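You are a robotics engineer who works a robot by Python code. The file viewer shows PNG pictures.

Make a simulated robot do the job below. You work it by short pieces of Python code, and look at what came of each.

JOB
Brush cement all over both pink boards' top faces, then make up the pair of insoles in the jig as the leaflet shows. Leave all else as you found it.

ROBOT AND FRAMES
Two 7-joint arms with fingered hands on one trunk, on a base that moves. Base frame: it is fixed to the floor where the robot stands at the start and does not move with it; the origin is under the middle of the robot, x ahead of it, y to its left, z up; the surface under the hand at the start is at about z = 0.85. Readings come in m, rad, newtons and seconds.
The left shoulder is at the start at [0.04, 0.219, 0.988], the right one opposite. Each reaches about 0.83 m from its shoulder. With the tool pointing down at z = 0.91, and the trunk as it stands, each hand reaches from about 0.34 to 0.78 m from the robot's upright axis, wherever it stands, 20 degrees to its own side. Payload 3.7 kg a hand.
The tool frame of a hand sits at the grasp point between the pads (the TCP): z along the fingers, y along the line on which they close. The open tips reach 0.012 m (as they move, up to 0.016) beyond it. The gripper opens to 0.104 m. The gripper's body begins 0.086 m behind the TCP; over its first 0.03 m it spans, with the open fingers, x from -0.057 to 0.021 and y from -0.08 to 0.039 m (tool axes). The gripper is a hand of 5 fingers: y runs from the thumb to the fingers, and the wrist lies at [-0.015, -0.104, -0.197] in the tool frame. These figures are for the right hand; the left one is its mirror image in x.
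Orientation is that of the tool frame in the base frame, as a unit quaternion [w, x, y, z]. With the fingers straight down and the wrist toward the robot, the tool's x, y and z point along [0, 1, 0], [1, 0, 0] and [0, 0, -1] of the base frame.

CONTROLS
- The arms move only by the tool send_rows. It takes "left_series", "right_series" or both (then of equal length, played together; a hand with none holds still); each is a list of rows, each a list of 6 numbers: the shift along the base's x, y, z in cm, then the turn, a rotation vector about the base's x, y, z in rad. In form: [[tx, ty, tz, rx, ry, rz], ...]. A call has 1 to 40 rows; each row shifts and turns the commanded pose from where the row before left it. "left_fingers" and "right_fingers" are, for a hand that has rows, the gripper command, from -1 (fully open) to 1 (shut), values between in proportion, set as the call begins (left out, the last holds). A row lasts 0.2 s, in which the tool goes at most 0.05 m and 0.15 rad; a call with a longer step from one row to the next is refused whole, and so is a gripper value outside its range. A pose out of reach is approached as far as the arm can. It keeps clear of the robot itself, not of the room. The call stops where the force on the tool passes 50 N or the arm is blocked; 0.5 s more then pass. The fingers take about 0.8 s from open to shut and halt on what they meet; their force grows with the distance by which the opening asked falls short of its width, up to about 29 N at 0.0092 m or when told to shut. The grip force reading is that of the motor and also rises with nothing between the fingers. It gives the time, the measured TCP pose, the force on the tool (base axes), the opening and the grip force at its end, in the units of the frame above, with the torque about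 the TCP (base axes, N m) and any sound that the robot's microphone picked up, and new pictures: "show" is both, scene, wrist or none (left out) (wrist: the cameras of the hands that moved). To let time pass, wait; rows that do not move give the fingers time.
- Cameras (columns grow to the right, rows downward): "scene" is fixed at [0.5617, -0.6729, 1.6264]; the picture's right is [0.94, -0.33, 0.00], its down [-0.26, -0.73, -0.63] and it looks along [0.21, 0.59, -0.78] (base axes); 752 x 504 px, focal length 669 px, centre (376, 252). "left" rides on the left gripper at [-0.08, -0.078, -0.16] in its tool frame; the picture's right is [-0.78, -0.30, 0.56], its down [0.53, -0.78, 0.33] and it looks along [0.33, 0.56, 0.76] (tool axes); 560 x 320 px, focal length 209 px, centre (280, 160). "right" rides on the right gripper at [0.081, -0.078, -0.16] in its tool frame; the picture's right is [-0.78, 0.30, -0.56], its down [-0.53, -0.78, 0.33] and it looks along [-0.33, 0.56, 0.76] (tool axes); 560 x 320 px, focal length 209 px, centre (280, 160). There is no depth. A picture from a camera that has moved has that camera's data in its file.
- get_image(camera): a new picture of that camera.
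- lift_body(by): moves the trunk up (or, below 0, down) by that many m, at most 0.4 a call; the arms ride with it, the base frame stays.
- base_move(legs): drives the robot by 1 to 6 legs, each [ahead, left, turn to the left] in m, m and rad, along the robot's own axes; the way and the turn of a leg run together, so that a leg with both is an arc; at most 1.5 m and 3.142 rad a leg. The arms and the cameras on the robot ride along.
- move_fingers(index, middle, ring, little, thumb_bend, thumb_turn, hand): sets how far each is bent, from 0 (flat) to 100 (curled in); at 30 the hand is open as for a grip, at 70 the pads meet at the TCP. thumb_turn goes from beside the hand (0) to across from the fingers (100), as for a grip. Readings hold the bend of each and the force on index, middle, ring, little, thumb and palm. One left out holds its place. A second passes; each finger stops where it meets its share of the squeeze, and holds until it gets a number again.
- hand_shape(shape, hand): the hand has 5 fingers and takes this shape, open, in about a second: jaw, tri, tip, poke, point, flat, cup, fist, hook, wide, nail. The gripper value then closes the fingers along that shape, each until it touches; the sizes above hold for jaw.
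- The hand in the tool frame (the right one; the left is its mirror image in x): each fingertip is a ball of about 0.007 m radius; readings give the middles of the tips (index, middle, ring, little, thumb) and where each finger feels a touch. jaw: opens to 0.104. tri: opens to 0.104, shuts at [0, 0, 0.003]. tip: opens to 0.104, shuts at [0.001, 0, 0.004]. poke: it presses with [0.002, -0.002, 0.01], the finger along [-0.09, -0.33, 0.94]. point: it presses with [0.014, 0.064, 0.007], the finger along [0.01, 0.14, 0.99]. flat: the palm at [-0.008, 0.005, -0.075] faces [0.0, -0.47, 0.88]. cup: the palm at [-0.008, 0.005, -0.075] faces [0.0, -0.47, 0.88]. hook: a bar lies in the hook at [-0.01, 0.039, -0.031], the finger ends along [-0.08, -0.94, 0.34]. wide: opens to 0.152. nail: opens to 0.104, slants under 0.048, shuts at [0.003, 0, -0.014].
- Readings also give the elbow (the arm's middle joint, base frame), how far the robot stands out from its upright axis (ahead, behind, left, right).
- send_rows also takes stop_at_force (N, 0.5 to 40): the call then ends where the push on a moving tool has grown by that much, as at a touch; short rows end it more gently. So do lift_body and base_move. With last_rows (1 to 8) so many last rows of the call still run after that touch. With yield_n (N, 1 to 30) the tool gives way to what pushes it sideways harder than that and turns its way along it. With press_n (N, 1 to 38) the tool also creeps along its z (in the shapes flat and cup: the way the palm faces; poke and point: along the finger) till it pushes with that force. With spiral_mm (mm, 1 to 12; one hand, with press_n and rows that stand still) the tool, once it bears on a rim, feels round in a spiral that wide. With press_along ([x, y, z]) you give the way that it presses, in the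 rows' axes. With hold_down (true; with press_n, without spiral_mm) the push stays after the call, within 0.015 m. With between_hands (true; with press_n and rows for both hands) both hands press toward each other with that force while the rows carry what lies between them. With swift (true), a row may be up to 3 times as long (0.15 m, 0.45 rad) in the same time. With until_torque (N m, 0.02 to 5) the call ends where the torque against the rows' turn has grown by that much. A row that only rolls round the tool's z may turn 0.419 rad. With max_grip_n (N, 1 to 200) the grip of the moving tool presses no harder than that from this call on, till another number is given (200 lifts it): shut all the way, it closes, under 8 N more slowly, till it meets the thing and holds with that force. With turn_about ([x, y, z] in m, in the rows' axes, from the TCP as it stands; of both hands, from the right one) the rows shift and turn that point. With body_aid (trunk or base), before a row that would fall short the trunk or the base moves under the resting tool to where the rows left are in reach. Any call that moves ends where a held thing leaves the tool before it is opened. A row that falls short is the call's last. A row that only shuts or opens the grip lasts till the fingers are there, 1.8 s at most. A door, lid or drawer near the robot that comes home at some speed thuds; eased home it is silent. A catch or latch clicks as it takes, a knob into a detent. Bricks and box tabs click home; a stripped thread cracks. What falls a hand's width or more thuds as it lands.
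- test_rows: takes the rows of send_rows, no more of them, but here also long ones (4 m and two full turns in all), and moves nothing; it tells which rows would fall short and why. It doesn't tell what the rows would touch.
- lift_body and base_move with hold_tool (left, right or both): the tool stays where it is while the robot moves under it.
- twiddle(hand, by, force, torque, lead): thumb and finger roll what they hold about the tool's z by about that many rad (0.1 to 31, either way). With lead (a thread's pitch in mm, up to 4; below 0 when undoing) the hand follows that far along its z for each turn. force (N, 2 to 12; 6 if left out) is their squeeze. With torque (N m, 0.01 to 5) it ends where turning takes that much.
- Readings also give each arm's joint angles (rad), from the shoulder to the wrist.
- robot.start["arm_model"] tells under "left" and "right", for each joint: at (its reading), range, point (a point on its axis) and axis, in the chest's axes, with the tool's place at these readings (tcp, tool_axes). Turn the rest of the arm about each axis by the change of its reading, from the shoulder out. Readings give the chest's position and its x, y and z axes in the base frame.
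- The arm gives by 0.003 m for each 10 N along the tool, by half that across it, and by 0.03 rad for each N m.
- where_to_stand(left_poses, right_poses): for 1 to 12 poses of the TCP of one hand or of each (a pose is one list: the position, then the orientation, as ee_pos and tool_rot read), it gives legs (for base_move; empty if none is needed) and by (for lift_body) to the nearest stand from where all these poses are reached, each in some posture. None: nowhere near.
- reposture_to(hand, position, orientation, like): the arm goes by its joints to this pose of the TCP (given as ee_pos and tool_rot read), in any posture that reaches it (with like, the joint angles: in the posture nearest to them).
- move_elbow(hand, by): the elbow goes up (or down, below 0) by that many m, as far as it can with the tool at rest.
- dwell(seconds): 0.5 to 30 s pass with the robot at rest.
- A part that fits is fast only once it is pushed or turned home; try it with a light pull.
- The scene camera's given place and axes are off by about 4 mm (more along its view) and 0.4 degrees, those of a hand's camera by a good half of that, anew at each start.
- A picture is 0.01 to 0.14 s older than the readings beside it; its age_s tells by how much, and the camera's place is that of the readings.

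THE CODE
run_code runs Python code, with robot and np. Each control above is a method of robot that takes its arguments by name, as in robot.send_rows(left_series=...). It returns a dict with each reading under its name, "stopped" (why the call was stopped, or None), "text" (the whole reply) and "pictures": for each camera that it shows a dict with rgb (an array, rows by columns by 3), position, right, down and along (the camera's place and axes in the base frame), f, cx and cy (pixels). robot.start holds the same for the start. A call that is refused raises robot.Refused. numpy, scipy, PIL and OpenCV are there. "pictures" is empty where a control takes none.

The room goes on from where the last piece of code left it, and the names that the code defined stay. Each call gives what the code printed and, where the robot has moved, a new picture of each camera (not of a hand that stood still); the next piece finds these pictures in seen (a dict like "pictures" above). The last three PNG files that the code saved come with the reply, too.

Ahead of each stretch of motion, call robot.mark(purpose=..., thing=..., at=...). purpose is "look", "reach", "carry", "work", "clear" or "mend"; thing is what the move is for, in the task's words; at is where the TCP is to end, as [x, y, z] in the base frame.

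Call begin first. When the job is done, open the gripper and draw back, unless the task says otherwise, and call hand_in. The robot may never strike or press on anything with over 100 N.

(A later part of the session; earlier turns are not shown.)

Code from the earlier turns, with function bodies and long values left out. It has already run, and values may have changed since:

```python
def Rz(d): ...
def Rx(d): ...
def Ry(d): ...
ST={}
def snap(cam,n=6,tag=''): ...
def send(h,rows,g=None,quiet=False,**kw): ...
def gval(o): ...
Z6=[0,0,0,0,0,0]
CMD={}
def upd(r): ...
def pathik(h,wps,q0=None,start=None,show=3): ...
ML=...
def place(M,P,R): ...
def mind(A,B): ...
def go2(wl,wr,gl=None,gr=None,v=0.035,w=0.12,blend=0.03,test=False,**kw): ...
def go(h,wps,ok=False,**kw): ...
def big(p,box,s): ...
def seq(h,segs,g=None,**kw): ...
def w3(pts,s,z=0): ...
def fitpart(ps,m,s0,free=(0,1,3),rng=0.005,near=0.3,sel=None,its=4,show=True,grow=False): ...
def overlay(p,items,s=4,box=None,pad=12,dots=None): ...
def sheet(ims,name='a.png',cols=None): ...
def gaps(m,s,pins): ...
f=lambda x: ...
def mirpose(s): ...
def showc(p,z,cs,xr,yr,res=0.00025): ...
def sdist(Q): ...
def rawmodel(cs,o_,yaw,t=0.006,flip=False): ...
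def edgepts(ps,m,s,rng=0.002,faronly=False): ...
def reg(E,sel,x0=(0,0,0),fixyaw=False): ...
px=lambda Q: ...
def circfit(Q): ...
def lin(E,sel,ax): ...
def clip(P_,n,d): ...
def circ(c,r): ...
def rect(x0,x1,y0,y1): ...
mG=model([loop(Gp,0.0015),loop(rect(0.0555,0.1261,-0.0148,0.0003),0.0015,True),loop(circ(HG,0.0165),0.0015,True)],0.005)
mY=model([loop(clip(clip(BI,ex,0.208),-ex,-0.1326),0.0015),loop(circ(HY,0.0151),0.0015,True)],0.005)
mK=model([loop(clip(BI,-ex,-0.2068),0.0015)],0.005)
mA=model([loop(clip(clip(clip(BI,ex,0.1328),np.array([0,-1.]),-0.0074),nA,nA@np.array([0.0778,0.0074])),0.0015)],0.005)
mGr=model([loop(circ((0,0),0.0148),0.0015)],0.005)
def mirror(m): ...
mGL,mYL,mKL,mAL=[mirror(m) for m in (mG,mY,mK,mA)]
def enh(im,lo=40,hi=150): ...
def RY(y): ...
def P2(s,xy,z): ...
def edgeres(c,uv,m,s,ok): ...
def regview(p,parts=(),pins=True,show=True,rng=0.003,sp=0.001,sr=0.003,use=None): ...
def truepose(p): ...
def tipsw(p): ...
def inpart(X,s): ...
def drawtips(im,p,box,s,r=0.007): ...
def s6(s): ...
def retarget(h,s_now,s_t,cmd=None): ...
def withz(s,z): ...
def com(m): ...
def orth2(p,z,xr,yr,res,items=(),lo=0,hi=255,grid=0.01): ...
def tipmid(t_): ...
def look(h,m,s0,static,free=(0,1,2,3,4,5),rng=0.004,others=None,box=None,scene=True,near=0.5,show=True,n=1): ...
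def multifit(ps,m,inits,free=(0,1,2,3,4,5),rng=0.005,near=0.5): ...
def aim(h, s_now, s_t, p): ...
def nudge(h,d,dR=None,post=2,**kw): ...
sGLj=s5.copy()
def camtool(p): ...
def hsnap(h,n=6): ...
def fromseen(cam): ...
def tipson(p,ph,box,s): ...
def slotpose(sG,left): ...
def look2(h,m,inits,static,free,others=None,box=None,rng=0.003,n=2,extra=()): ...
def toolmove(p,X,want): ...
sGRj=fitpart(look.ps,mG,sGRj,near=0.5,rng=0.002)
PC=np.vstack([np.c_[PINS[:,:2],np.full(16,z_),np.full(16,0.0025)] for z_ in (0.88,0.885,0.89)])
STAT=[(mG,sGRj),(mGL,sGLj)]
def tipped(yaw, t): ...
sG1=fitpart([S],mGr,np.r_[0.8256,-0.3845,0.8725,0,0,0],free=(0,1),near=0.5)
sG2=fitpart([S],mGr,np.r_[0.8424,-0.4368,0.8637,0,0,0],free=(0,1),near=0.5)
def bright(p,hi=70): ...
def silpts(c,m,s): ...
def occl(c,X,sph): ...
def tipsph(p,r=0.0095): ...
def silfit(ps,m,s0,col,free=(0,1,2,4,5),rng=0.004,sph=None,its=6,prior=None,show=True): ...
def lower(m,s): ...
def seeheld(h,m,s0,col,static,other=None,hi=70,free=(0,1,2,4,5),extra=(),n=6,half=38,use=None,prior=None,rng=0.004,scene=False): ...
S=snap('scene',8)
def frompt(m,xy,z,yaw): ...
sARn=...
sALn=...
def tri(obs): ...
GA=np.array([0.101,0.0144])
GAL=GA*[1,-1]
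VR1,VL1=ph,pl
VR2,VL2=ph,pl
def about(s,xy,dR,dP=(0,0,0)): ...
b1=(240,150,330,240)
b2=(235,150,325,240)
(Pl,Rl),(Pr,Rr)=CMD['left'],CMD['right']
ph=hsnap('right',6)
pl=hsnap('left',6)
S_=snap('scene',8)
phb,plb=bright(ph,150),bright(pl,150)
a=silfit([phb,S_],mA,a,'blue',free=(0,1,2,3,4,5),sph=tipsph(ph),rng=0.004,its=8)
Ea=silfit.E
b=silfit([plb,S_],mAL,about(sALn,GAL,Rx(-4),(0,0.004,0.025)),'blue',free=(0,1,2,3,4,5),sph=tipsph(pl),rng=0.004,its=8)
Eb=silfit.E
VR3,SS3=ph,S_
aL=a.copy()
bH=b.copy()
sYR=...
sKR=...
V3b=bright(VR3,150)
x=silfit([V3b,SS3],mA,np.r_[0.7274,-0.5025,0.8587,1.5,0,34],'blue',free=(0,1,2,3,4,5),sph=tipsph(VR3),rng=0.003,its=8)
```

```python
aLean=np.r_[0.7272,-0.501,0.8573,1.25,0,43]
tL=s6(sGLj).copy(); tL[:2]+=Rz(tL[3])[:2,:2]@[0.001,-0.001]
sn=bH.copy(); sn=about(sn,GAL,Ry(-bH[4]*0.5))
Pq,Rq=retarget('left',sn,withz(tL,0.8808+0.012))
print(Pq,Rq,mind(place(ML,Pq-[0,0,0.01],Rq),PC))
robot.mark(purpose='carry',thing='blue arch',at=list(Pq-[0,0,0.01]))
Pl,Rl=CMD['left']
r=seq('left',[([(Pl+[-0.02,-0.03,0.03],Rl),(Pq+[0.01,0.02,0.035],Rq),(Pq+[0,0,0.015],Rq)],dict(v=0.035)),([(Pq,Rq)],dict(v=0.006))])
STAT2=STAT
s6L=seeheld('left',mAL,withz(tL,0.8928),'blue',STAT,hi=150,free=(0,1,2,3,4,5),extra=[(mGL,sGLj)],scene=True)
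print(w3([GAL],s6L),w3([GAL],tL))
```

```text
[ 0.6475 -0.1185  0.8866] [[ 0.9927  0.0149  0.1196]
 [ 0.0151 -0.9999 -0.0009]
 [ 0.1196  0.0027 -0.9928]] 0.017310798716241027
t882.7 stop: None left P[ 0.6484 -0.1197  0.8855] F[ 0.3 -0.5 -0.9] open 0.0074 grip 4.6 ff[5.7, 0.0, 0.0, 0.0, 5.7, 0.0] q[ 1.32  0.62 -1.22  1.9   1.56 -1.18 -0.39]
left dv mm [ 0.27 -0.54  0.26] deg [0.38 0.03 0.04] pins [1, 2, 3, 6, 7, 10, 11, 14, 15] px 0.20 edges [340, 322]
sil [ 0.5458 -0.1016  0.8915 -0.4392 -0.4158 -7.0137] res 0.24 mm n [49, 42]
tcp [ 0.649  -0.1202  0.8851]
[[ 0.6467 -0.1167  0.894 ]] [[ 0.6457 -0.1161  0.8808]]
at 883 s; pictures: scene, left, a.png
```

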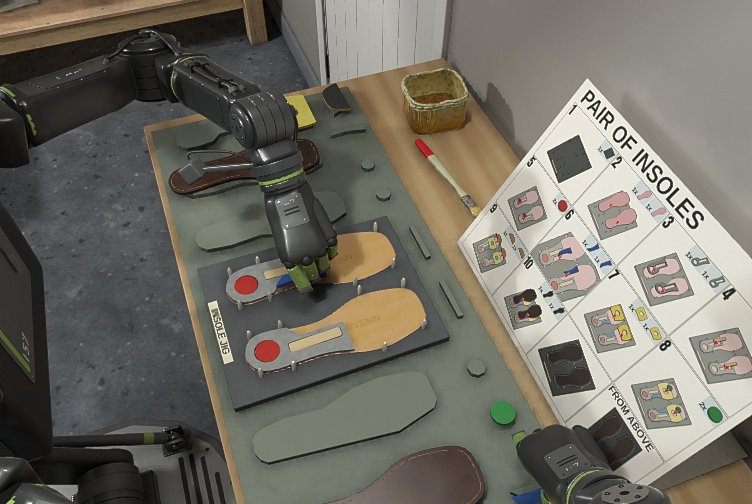

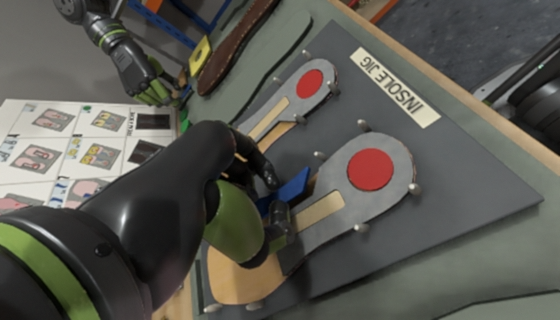

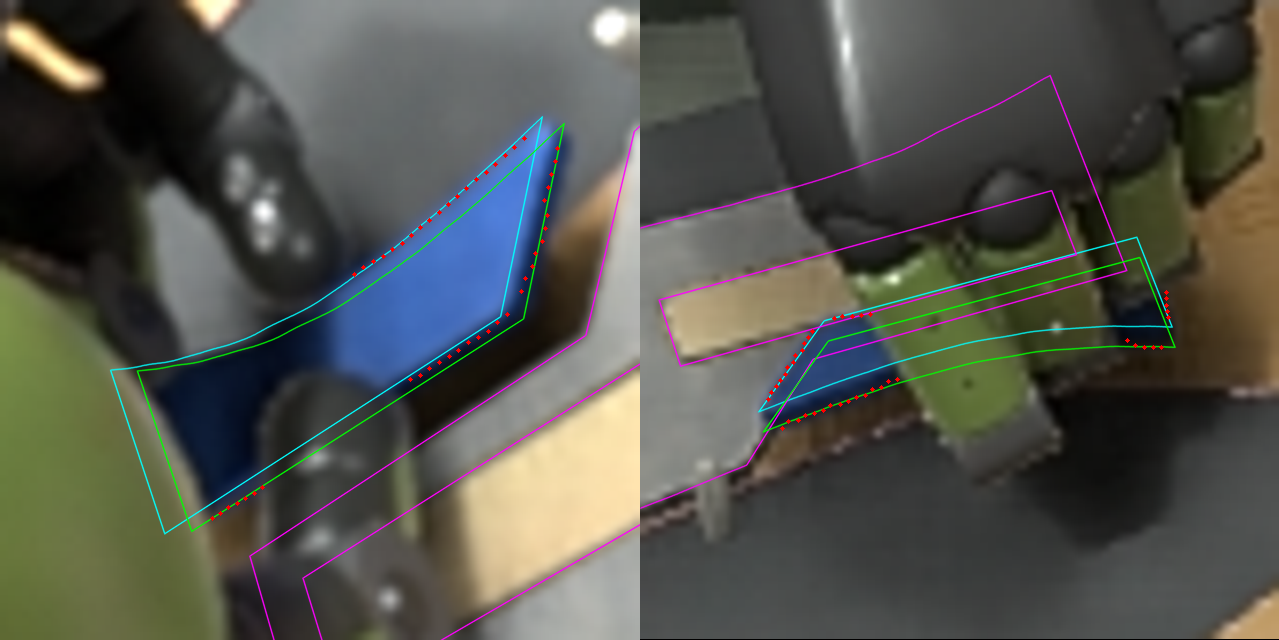

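```python
Pc,Rc=CMD['left']; dRz=Rz(1.0)
r=go('left',[(Pc+[-0.0006,0.0004,-0.005],dRz@Rc),(Pc+[-0.0006,0.0004,-0.0112],dRz@Rc)],v=0.003,post=2,stop_at_force=2,blend=0.003)
s6L2=seeheld('left',mAL,about(s6L,GAL,Rz(1),(-0.0006,0.0004,-0.0105)),'blue',STAT,hi=150,free=(0,1,2,3,4,5),extra=[(mGL,sGLj)],scene=True,rng=0.003)
print(w3([GAL],s6L2),w3([GAL],tL))
```

```text
t884.3 stop: None left P[ 0.6477 -0.1168  0.8742] F[ 0.  -0.2 -0.7] open 0.0074 grip 5.0 ff[5.7, 0.0, 0.1, 0.1, 5.6, 0.0] q[ 1.29  0.63 -1.23  1.92  1.53 -1.17 -0.38]
left dv mm [ 1.05 -0.5  -1.58] deg [ 0.23  0.2  -0.03] pins [2, 3, 6, 7, 10, 11, 14, 15] px 0.24 edges [350, 305]
sil [  0.545   -0.0994   0.8806  -1.1234   0.2651 -11.8677] res 0.20 mm n [48, 41]
tcp [ 0.6471 -0.119   0.8741]
[[ 0.6458 -0.1155  0.8831]] [[ 0.6457 -0.1161  0.8808]]
at 884 s; pictures: scene, left, a.png
```

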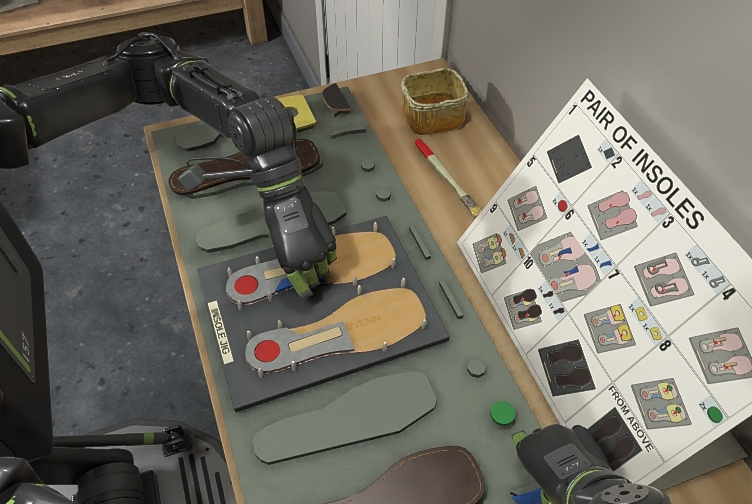

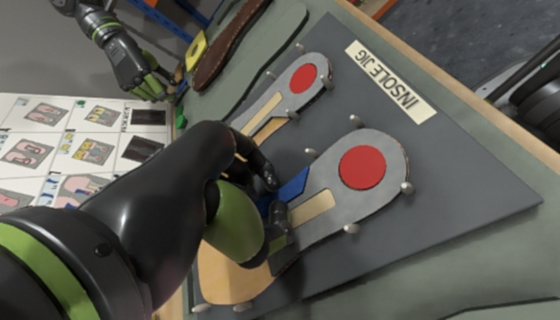

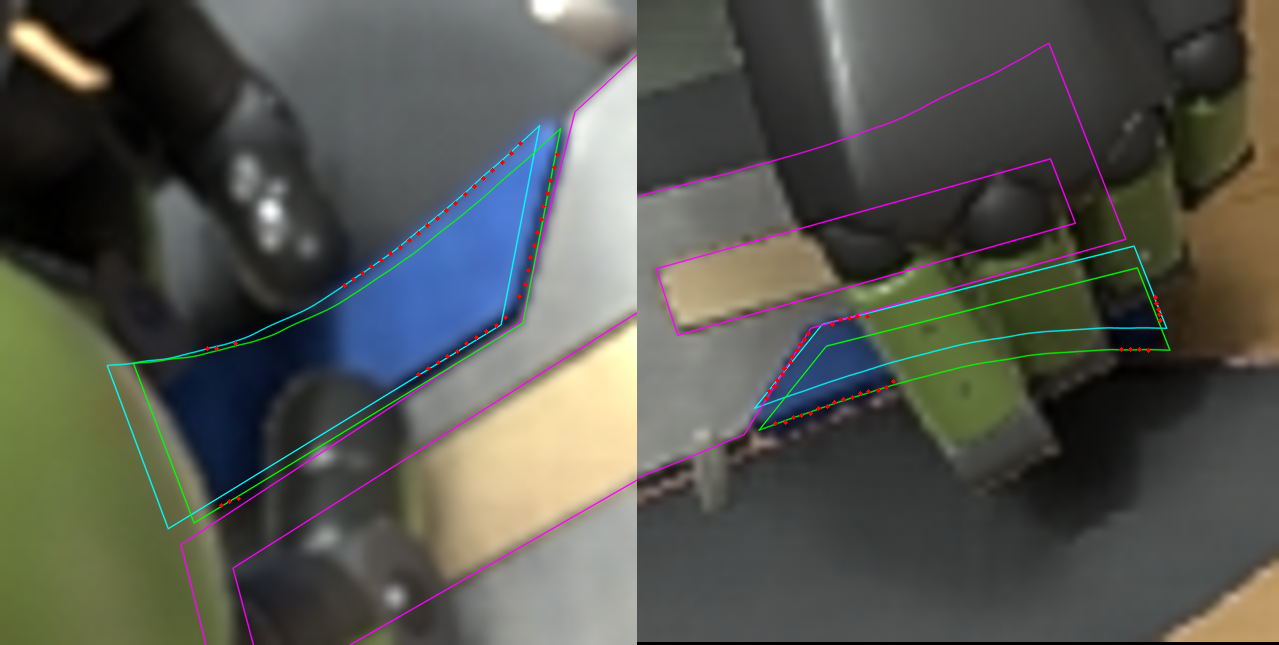

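```python
robot.mark(purpose='carry',thing='blue arch',at=list(CMD['left'][0]))
r=send('left',[Z6]*3,gval(0.018),max_grip_n=200)
s6L3=seeheld('left',mAL,tL,'blue',STAT,hi=150,free=(0,1,3),extra=[(mGL,sGLj)],scene=True,rng=0.003)
pl=seeheld.ps[0]; S_=seeheld.ps[1]
x=fitpart([pl,S_],mAL,tL,free=(0,1,3),near=0.5,rng=0.003); x2=fitpart([pl,S_],mAL,x,free=(0,1,2,3,4,5),near=0.5,rng=0.002)
print(inpart(w3([[0.0778,-0.0074],[0.1328,-0.0074]],x),s6(sGLj)), tipsw(pl)[[0,4]])
sheet([overlay(pl,[(mAL,x),(mGL,sGLj)],8,(245,150,325,230)),big(pl,(245,150,325,230),8)])
```

```text
t886.0 stop: None left P[ 0.6477 -0.1168  0.8743] F[ 1.   0.2 -0.2] open 0.0183 grip 0.0 ff[0.1, 0.1, 0.0, 0.1, 0.0, 0.0] q[ 1.29  0.63 -1.23  1.92  1.53 -1.17 -0.38]
left dv mm [ 0.96 -0.43 -1.49] deg [ 0.25  0.26 -0.02] pins [2, 3, 6, 7, 10, 11, 14, 15] px 0.23 edges [348, 306]
sil [ 0.5431 -0.1001  0.8808 -0.551   0.      0.    ] res 0.50 mm n [79, 36]
tcp [ 0.6472 -0.1189  0.8742]
pose [ 0.5411 -0.1019  0.8808  0.6456  0.      0.    ] res 0.16 mm n [70, 25] 
pose [ 0.5412 -0.1019  0.8819  0.5975 -0.1596  3.8474] res 0.12 mm n [68, 26] 
[[ 0.0755 -0.0073  0.    ]
 [ 0.1305 -0.0075  0.    ]] [[ 0.6431 -0.1356  0.8872]
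 [ 0.6435 -0.1025  0.8894]]
at 886 s; pictures: scene, left, a.png
```

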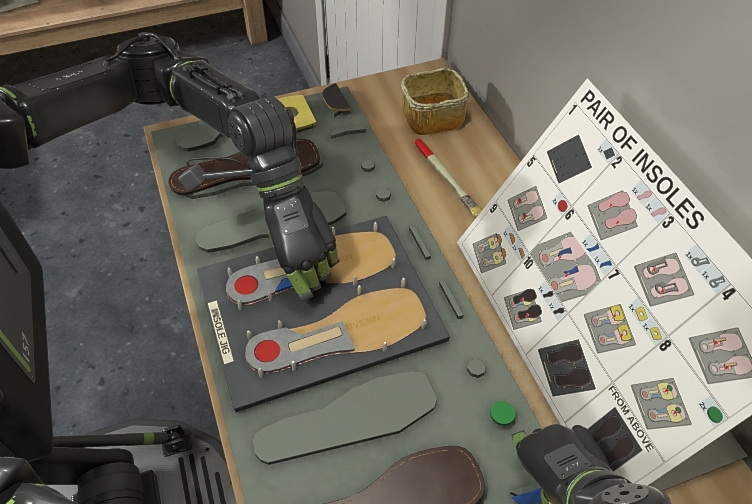

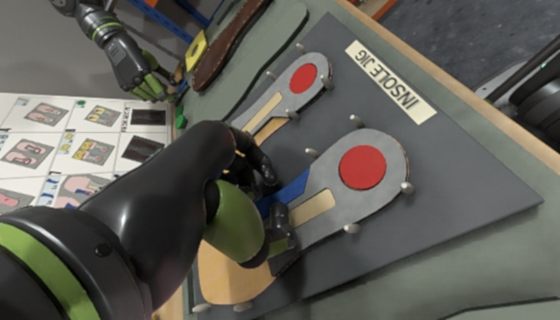

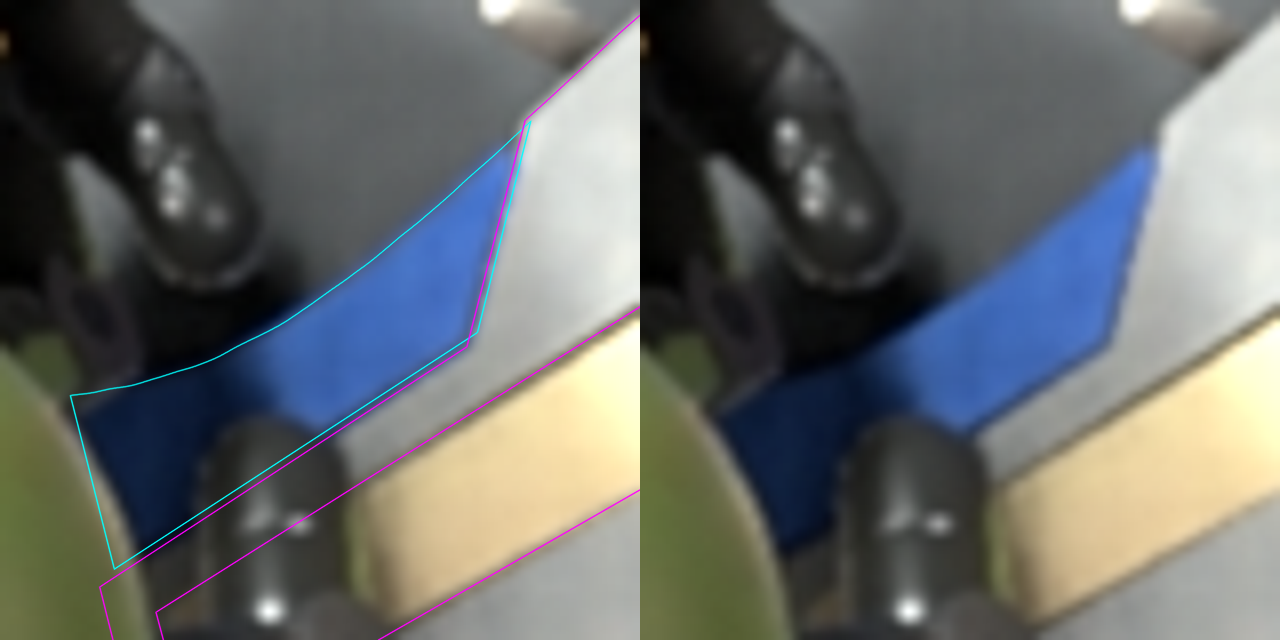

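```python
sALj=x.copy()
tipB=w3([[0.0660,0.0226]],aLean,-0.0025)[0]; frB=w3([[0.1328,0.0226]],aLean,-0.0025)[0]; print(tipB,frB)
Cp=(tipB+frB)/2; RpR=RY(1.5)
Pl,Rl=CMD['left']; Pr,Rr=CMD['right']
wl=[(Pl+[0,0,0.025],Rl),(np.array([0.68,0.03,0.95]),RY(-75))]
wr=[(Pr+[0,0,0.025],Rr),(Cp+[-0.005,0,0.05],RpR)]
q,_,w=pathik('right',wr,show=0); print(w,q)
robot.mark(purpose='mend',thing='blue arch',at=list(Cp))
go2(wl,wr,blend=0.015)
r=upd(robot.hand_shape(shape='tip',hand='right')); print(ST['right_fingertips'],ST['right_opening'])
r=go('right',[(Cp+[0,0,0.027],RpR)],g=gval(0.08),v=0.008,post=1)
ph=hsnap('right',6); S_=snap('scene',6); regview(ph,[(mGr,sG1),(mGr,sG2),(mY,sYR),(mK,sKR)][:3],pins=False); phb=bright(ph,150)
print(ph['tips'])
x=silfit([phb,S_],mA,aLean,'blue',free=(0,1,2,3,4,5),sph=tipsph(ph),rng=0.003,its=8)
bxR=(165,100,345,280)
sheet([drawtips(overlay(phb,[(mA,x),(mA,lower(mA,x))],4.5,bxR,dots=silfit.E[0][1]),ph,bxR,4.5),overlay(bright(S_,150),[(mA,x),(mA,lower(mA,x))],7,(490,444,590,504))])
```

```text
[ 0.7928 -0.4813  0.8709] [ 0.8596 -0.4799  0.8709]
(np.float64(4.119905538510082e-16), np.float64(0.48603389165507327)) [ 1.584   1.0017 -1.4474  1.5017  1.2543 -1.1365  0.5317]
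t889.8 stop: None
left P[0.6796 0.0312 0.9489] F[ 0.1  0.2 -0.4] open 0.0183 grip 0.1 ff[0.0, 0.0, 0.1, 0.0, 0.0, 0.0] q[ 1.38  0.93 -1.08  1.77  1.83 -1.36 -0.49]
right P[ 0.8206 -0.4839  0.9216] F[ 0.7 -0.5 -0.7] open 0.0301 grip 0.1 ff[0.1, 0.0, 0.1, 0.0, 0.1, 0.0] q[ 1.7   1.01 -1.61  1.5   1.32 -1.08  0.54]
[[0.0013, 0.0558, 0.0033], [-0.0092, -0.0043, -0.0468], [-0.0241, -0.0071, -0.0559], [-0.0355, -0.0092, -0.062], [0.0014, -0.0586, 0.0021]] 0.0909
t892.6 stop: None right P[ 0.8276 -0.4859  0.8989] F[0.7 0.5 0.1] open 0.0768 grip 0.0 ff[0.0, 0.0, 0.0, 0.0, 0.1, 0.0] q[ 1.65  1.   -1.61  1.48  1.3  -1.03  0.55]
right dv mm [ 0.01  1.06 -0.34] deg [-0.03  0.09  0.19] pins [] px 0.00 edges [61, 61, 126]
[[ 0.0002  0.0472  0.0039]
 [-0.0092 -0.0043 -0.0468]
 [-0.0252 -0.0072 -0.0551]
 [-0.0377 -0.0081 -0.0621]
 [-0.0002 -0.0475  0.0028]]
sil [ 0.7325 -0.5076  0.8412  4.7503 -6.5403 48.7671] res 0.68 mm n [105, 30]
at 893 s; pictures: scene, right, left, a.png
```

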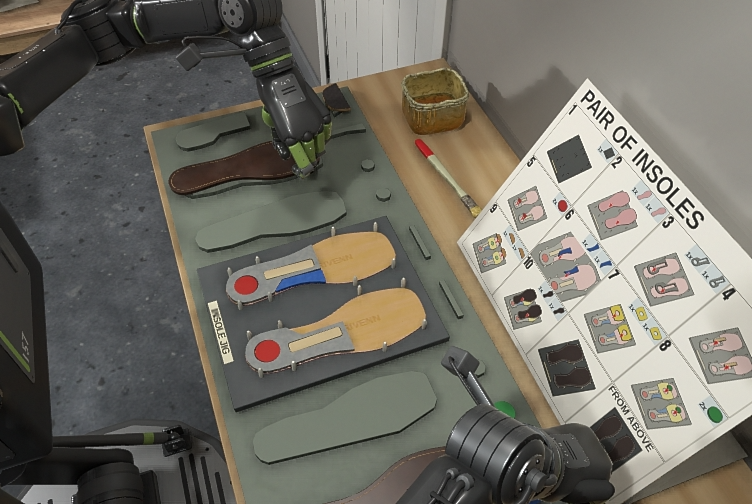

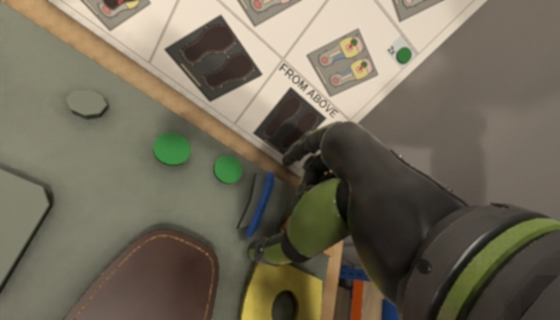

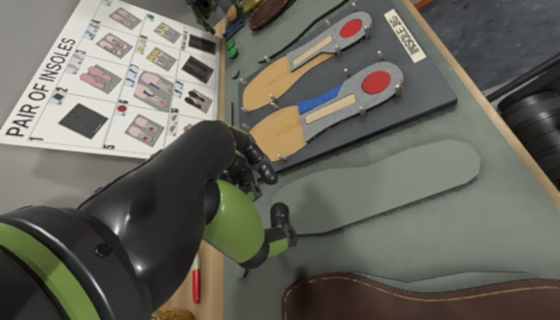

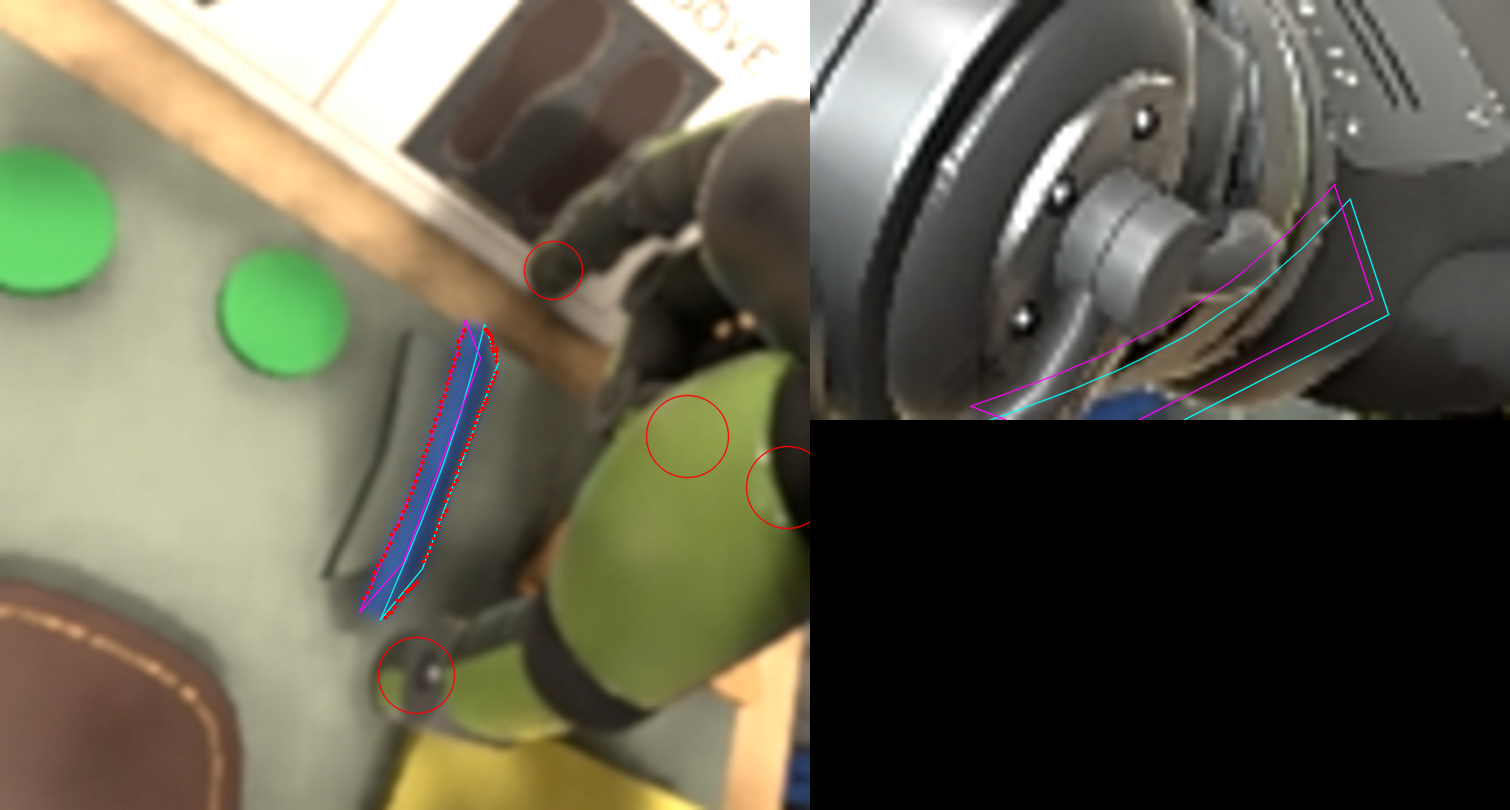

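```python
x=silfit([phb,V3b,SS3],mA,aLean,'blue',free=(0,1,2,3,4,5),sph=tipsph(VR3),rng=0.003,its=8)
print(np.round(w3([[0.0778,0.0074],[0.1328,0.0074],[0.0653,0.0236],[0.1328,0.03],[0.09,0.0212]],x,-0.005),4))
aLean2=x.copy()
tipB=w3([[0.0660,0.0226]],x,-0.0025)[0]; frB=w3([[0.1328,0.0226]],x,-0.0025)[0]; T=tipsw(ph); print(tipB,frB,T[[0,4]])
sheet([overlay(phb,[(mA,x),(mA,lower(mA,x))],8,(215,160,295,250),dots=silfit.E[0][1]),overlay(V3b,[(mA,x),(mA,lower(mA,x))],8,(235,150,315,240),dots=silfit.E[1][1])])
```

```text
sil [ 0.7265 -0.5005  0.8571  1.4355  0.4479 48.9685] res 0.31 mm n [105, 86, 33]
[[ 0.8041 -0.4899  0.8588]
 [ 0.8591 -0.4885  0.8583]
 [ 0.7914 -0.4796  0.8711]
 [ 0.8588 -0.4737  0.8754]
 [ 0.8161 -0.4805  0.8691]]
[ 0.7922 -0.4821  0.872 ] [ 0.859  -0.4804  0.8715] [[ 0.8733 -0.4817  0.8946]
 [ 0.7786 -0.4848  0.8964]]
at 893 s; pictures: a.png
```

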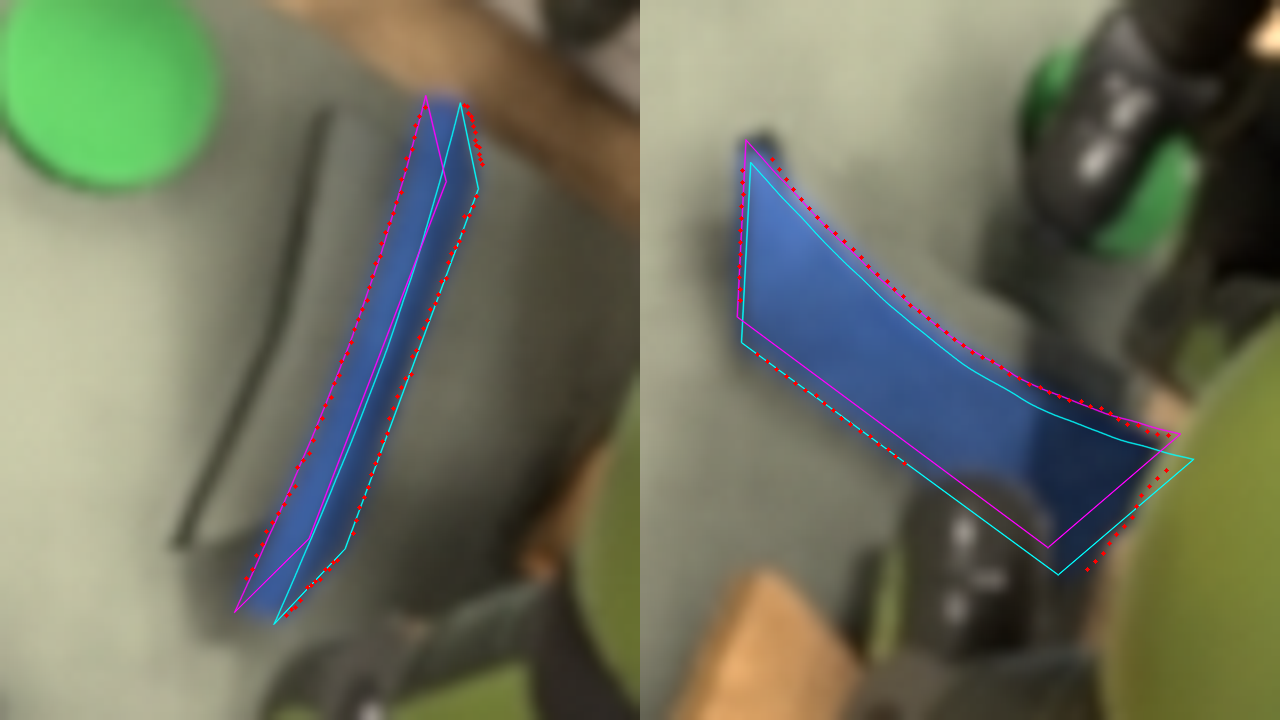

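```python
Pc,Rc=CMD['right']; d=np.array([-0.0002,0.001,-0.0248]); Rn=Rz(-1.2)@Rc
r=go('right',[(Pc+d*[1,1,0.4],Rn),(Pc+d,Rn)],g=gval(0.076),v=0.005,post=1,stop_at_force=3,blend=0.004)
ph=hsnap('right',6); regview(ph,[(mGr,sG1),(mGr,sG2)],pins=False); phb=bright(ph,150)
x=silfit([phb],mA,aLean2,'blue',free=(0,1,3),sph=tipsph(ph),rng=0.003,its=6)
print(np.round(inpart(tipsw(ph)[[0,4]],x),4),tipsw(ph)[[0,4]])
bx=(225,130,325,270)
sheet([drawtips(overlay(phb,[(mA,x),(mA,lower(mA,x))],6.5,bx,dots=silfit.E[0][1]),ph,bx,6.5),big(phb,bx,6.5)])
```

```text
t894.7 stop: None right P[ 0.826  -0.4826  0.8728] F[ 0.9  0.  -0.6] open 0.0740 grip 0.2 ff[0.0, 0.0, 0.1, 0.0, 0.0, 0.1] q[ 1.61  1.   -1.62  1.49  1.25 -0.99  0.59]
right dv mm [ 0.78  0.6  -0.51] deg [-0.01 -0.    0.01] pins [] px 0.00 edges [61, 61]
sil [ 0.725  -0.4991  0.8571  0.8138  0.4479 48.9685] res 0.93 mm n [105]
[[ 0.1461  0.0203 -0.0039]
 [ 0.0551  0.0207 -0.003 ]] [[ 0.871  -0.4808  0.8687]
 [ 0.78   -0.4824  0.8703]]
at 895 s; pictures: scene, right, a.png
```

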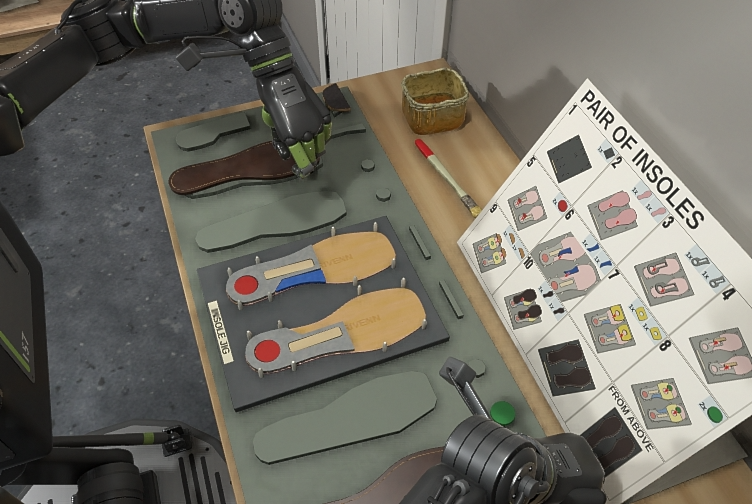

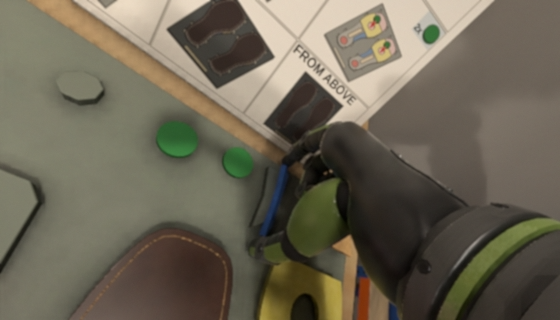

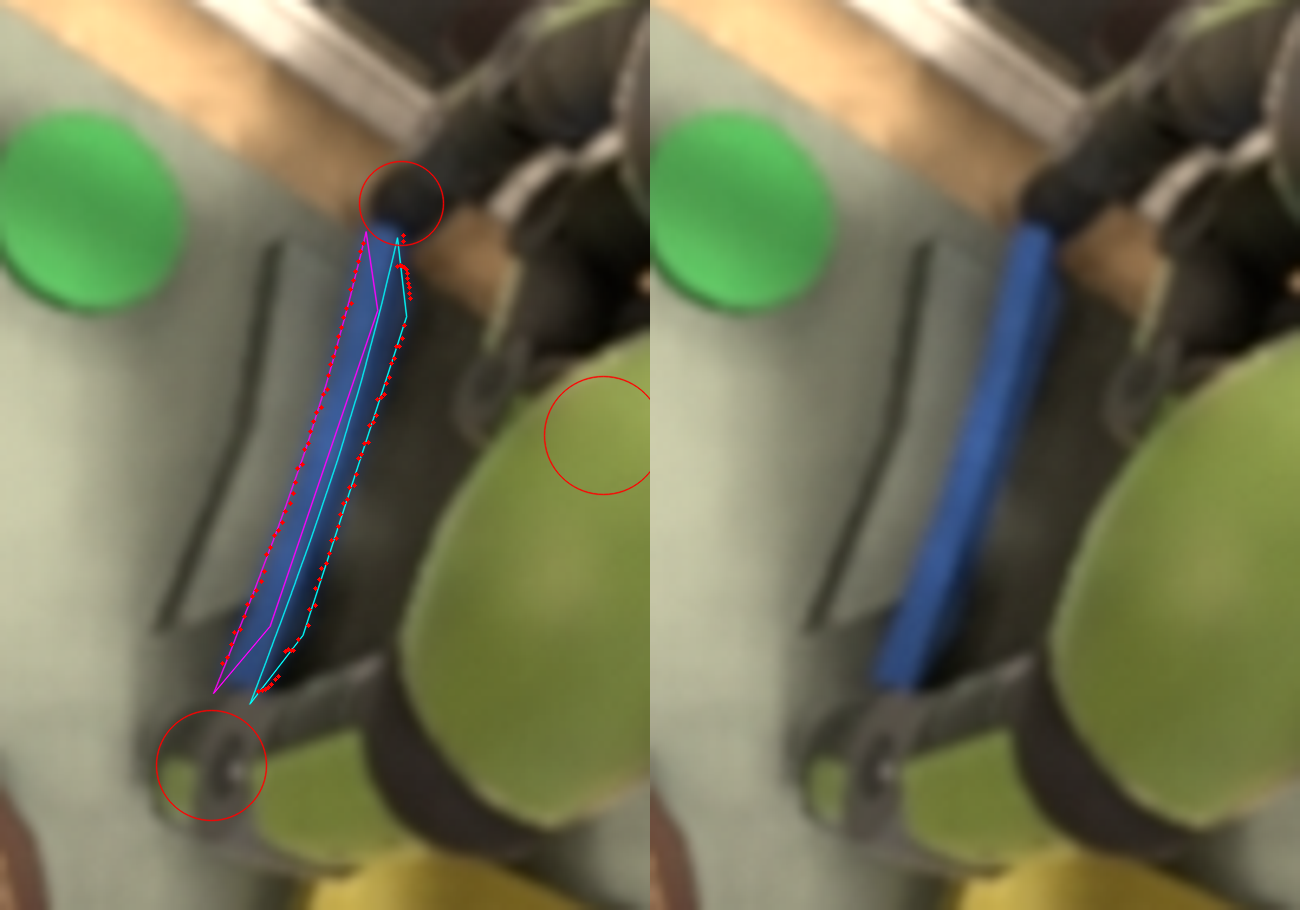

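```python
Pc,Rc=CMD['right']
r=send('right',[[0,0,0.1,0,0,0],Z6,Z6,Z6],1.0,max_grip_n=4); CMD['right']=(Pc+[0,0,0.001],Rc)
print(ST['right_fingertips'])
ph2=hsnap('right',4); regview(ph2,[(mGr,sG1),(mGr,sG2)],pins=False)
sheet([drawtips(big(bright(ph2,150),bx,6.5),ph2,bx,6.5)])
```

```text
t896.0 stop: None right P[ 0.8256 -0.4833  0.874 ] F[0.8 0.3 0. ] open 0.0641 grip 4.4 ff[4.1, 0.1, 0.0, 0.0, 4.1, 0.0] q[ 1.61  1.   -1.62  1.49  1.25 -1.    0.59]
[[-0.0011, 0.0392, 0.004], [-0.0091, -0.0039, -0.0527], [-0.0255, -0.0065, -0.0599], [-0.0362, -0.0083, -0.0659], [0.0, -0.0417, 0.0033]]
right dv mm [ 0.3   0.3  -0.38] deg [ 0.01  0.   -0.  ] pins [] px 0.00 edges [61, 61]
at 896 s; pictures: scene, right, a.png
```

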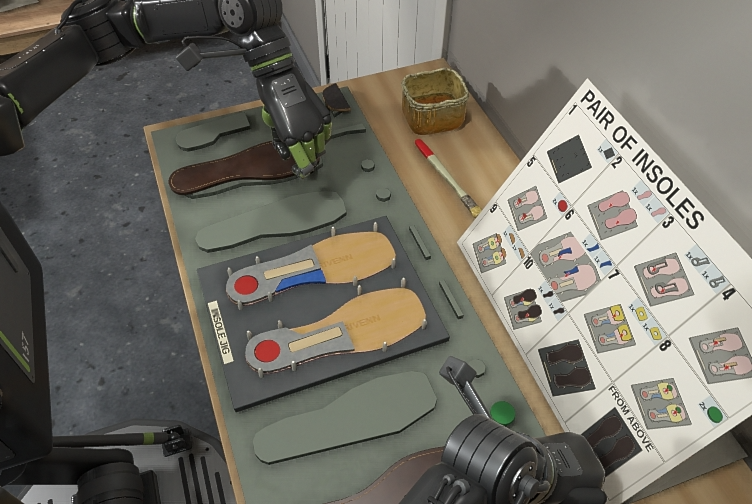

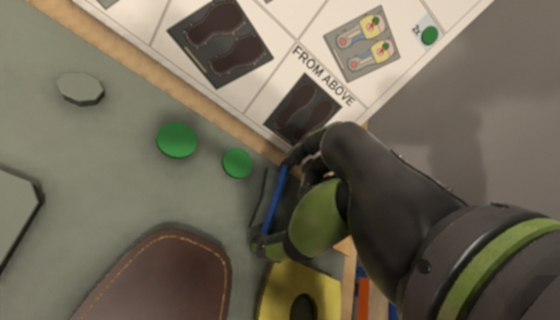

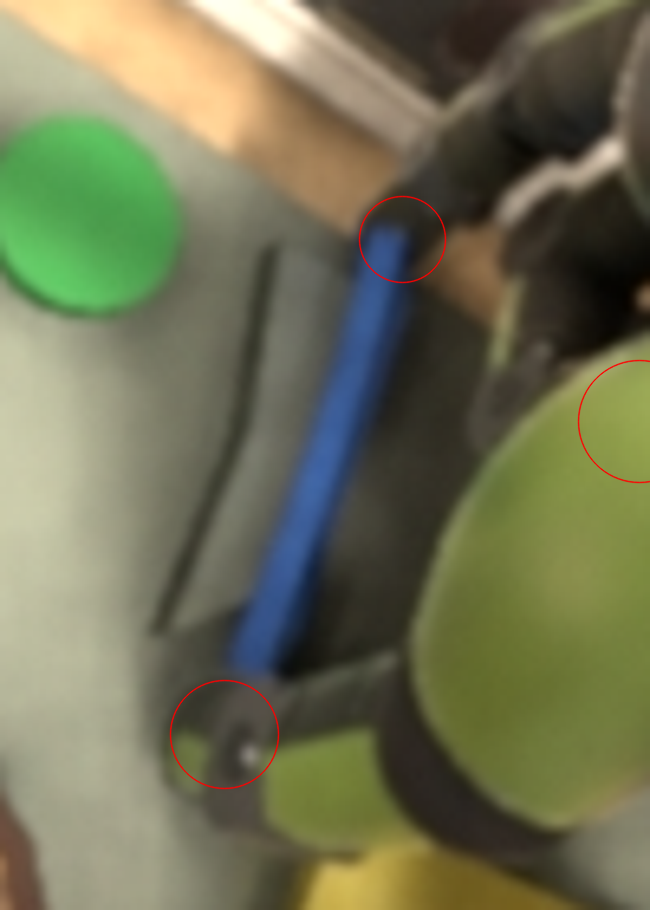

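```python
aH=silfit([bright(ph2,150)],mA,aLean2,'blue',free=(0,1,3,5),sph=tipsph(ph2)[[0,1]],rng=0.002,its=6,prior=(aLean2,[0.002,0.002,0.002,1,1,5]))
EDGE=np.array([0.105,0.0074])
def tiltpose(base,roll,gap,fwd,zedge):
    s=s6(base).copy(); s[:2]+=Rz(s[3])[:2,:2]@[fwd,gap]; s[2]=zedge; return about(s,EDGE,Rx(roll))
tR=tiltpose(sGRj,40,0.0012,0.001,0.8808+0.0012)
print(w3([[0.066,0.0226]],tR,-0.0025),w3([EDGE],tR,-0.005))
Pq,Rq=retarget('right',aH,tR); print(Pq,Rq)
Pc,Rc=CMD['right']
robot.mark(purpose='carry',thing='blue arch',at=list(Pq))
r=go('right',[(Pc+[0,0,0.03],Rc)],v=0.008)
if ST['right_opening']>0.055:
    r=seq('right',[([(Pc+[-0.02,0.03,0.055],Rc),(Pq+[0.01,-0.02,0.05],Rq),(Pq+[0,0,0.028],Rq)],dict(v=0.03)),([(Pq+[0,0,0.012],Rq)],dict(v=0.006))])
    STAT=[(mG,sGRj),(mGL,sGLj)]
    s6R=seeheld('right',mA,tR+[0,0,0.012,0,0,0],'blue',STAT,other='left',hi=150,free=(0,1,2,3,4,5),extra=[(mG,sGRj)],scene=True)
```

```text
sil [ 0.7272 -0.4989  0.8571  0.694   0.4479 50.0167] res 0.92 mm n [96]
[[ 0.6124 -0.1873  0.8899]] [[ 0.6518 -0.1955  0.8782]]
[ 0.6452 -0.1838  0.8916] [[-0.0393  0.9991  0.016 ]
 [ 0.984   0.0415 -0.1734]
 [-0.1739  0.0089 -0.9847]]
t897.3 stop: None right P[ 0.8263 -0.4825  0.9047] F[-0.2  0.   0.2] open 0.0641 grip 4.3 ff[4.1, 0.0, 0.1, 0.0, 4.1, 0.0] q[ 1.68  1.   -1.64  1.48  1.3  -1.04  0.57]
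t902.0 stop: None right P[ 0.6467 -0.1876  0.9055] F[0. 0. 0.] open 0.0633 grip 3.9 ff[4.5, 0.0, 0.0, 0.0, 4.2, 0.1] q[ 1.77  0.39 -1.68  2.12  1.08 -1.67  1.62]
right dv mm [-0.21 -0.29 -0.13] deg [-0.05  0.04  0.12] pins [0, 1, 2, 3, 4, 5, 6, 7, 10, 12, 15] px 0.24 edges [178, 394]
left dv mm [ 0.15 -0.01 -0.19] deg [ 0.19 -0.01  0.06] pins [] px 0.00 edges [273, 392]
sil [ 0.548  -0.2085  0.8871  2.0488 -1.6341 41.4031] res 0.39 mm n [86, 10, 76]
tcp [ 0.6457 -0.1874  0.905 ]
at 902 s; pictures: scene, right, a.png
```

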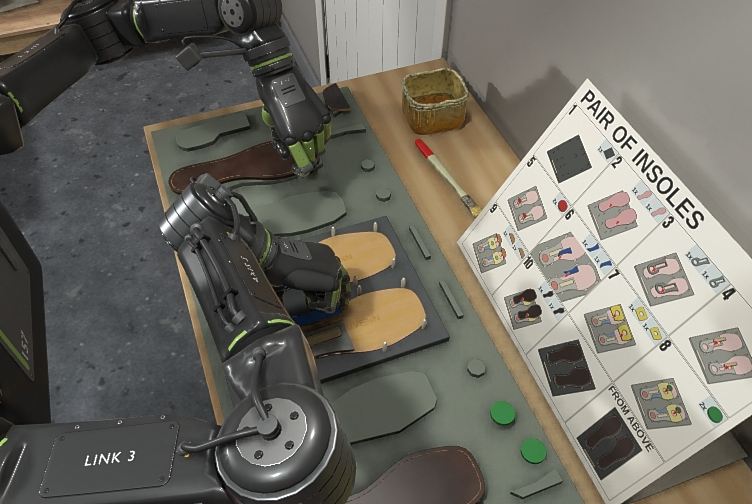

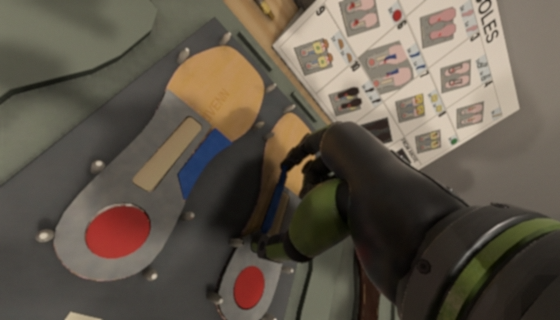

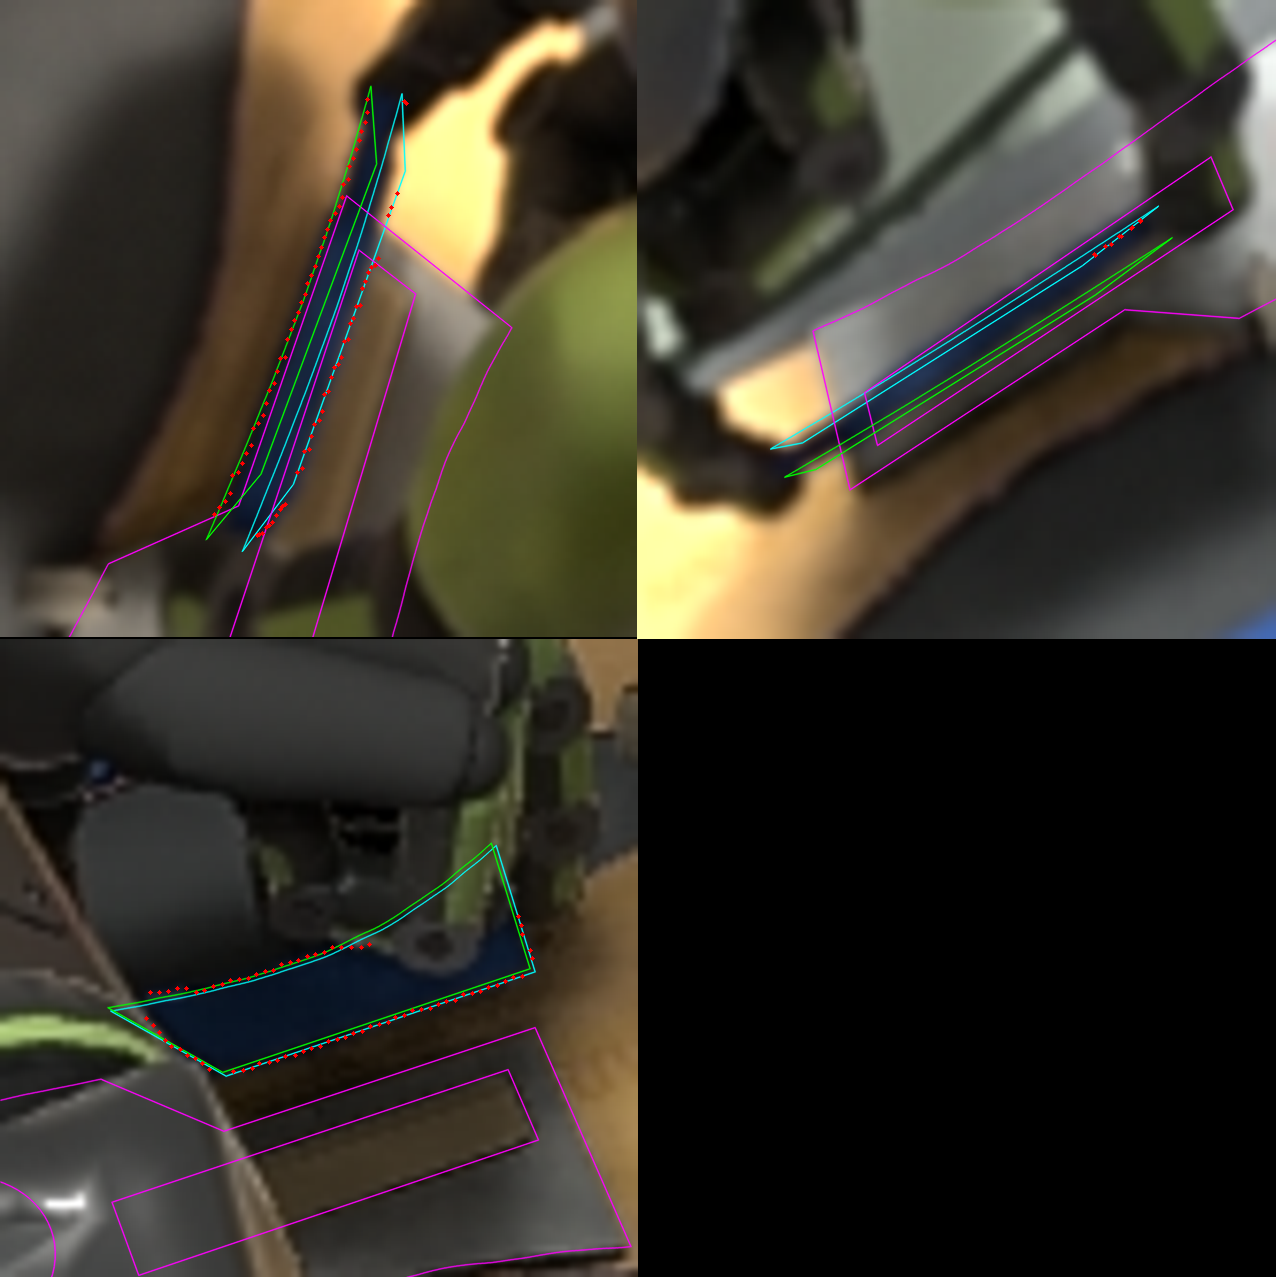

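```python
cs=[[0.0778,0.0074],[0.1328,0.0074],[0.0653,0.0236]]
print(np.round(inpart(w3(cs,s6R),s6(sGRj)),4)); print(np.round(inpart(w3(cs,tR),s6(sGRj)),4))
print(np.round(mG['polys'][0][(mG['polys'][0][:,0]>0.06)&(mG['polys'][0][:,1]>0)],4)[:12])
ph=seeheld.ps[0]; print(tipsw(ph)[[0,4]])
e_now=w3([EDGE],s6R)[0]; e_t=w3([EDGE],tR)[0]; d=e_t-e_now; print(d)
Pc,Rc=CMD['right']; Rn=Rz(0.6)@Rc
r=go('right',[(Pc+d*[1,1,0.4],Rn),(Pc+d,Rn)],v=0.003,post=2,stop_at_force=2,blend=0.003)
s6R2=seeheld('right',mA,about(s6R,EDGE,np.eye(3),d),'blue',STAT,other='left',hi=150,free=(0,1,2,3,4,5),extra=[(mG,sGRj)],scene=True,rng=0.003)
print(np.round(inpart(w3(cs,s6R2),s6(sGRj)),4),tipsw(seeheld.ps[0])[[0,4]])
```

```text
[[0.0794 0.0084 0.0134]
 [0.1343 0.0078 0.015 ]
 [0.0667 0.0207 0.0238]]
[[0.0788 0.0086 0.0012]
 [0.1338 0.0086 0.0012]
 [0.0663 0.021  0.0116]]
[[0.0609 0.0243]
 [0.0607 0.0243]
 [0.0605 0.0243]
 [0.0603 0.0244]
 [0.0601 0.0244]
 [0.1333 0.0066]
 [0.0772 0.0066]]
[[ 0.6849 -0.1873  0.9016]
 [ 0.6035 -0.1912  0.9019]]
[-0.0006  0.0005 -0.013 ]
t903.7 stop: None right P[ 0.6441 -0.1875  0.8932] F[-0.1 -1.3 -0.2] open 0.0631 grip 3.9 ff[4.1, 0.0, 0.1, 0.0, 4.2, 0.1] q[ 1.75  0.39 -1.7   2.13  1.04 -1.66  1.63]
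right dv mm [-0.35 -0.02 -0.01] deg [ 0.07  0.03 -0.  ] pins [0, 1, 2, 3, 4, 5, 6, 7, 10, 12, 15] px 0.19 edges [178, 388]
left dv mm [0.25 0.18 0.28] deg [0.29 0.05 0.04] pins [] px 0.00 edges [228, 383]
sil [ 0.5466 -0.2091  0.8739  2.3563 -2.4208 39.7   ] res 0.91 mm n [86, 11, 76]
tcp [ 0.6445 -0.1873  0.8924]
[[0.0778 0.0084 0.0011]
 [0.1327 0.0081 0.0034]
 [0.0649 0.021  0.0109]] [[ 0.682  -0.1858  0.8889]
 [ 0.6029 -0.1906  0.8891]]
at 904 s; pictures: scene, right, a.png
```

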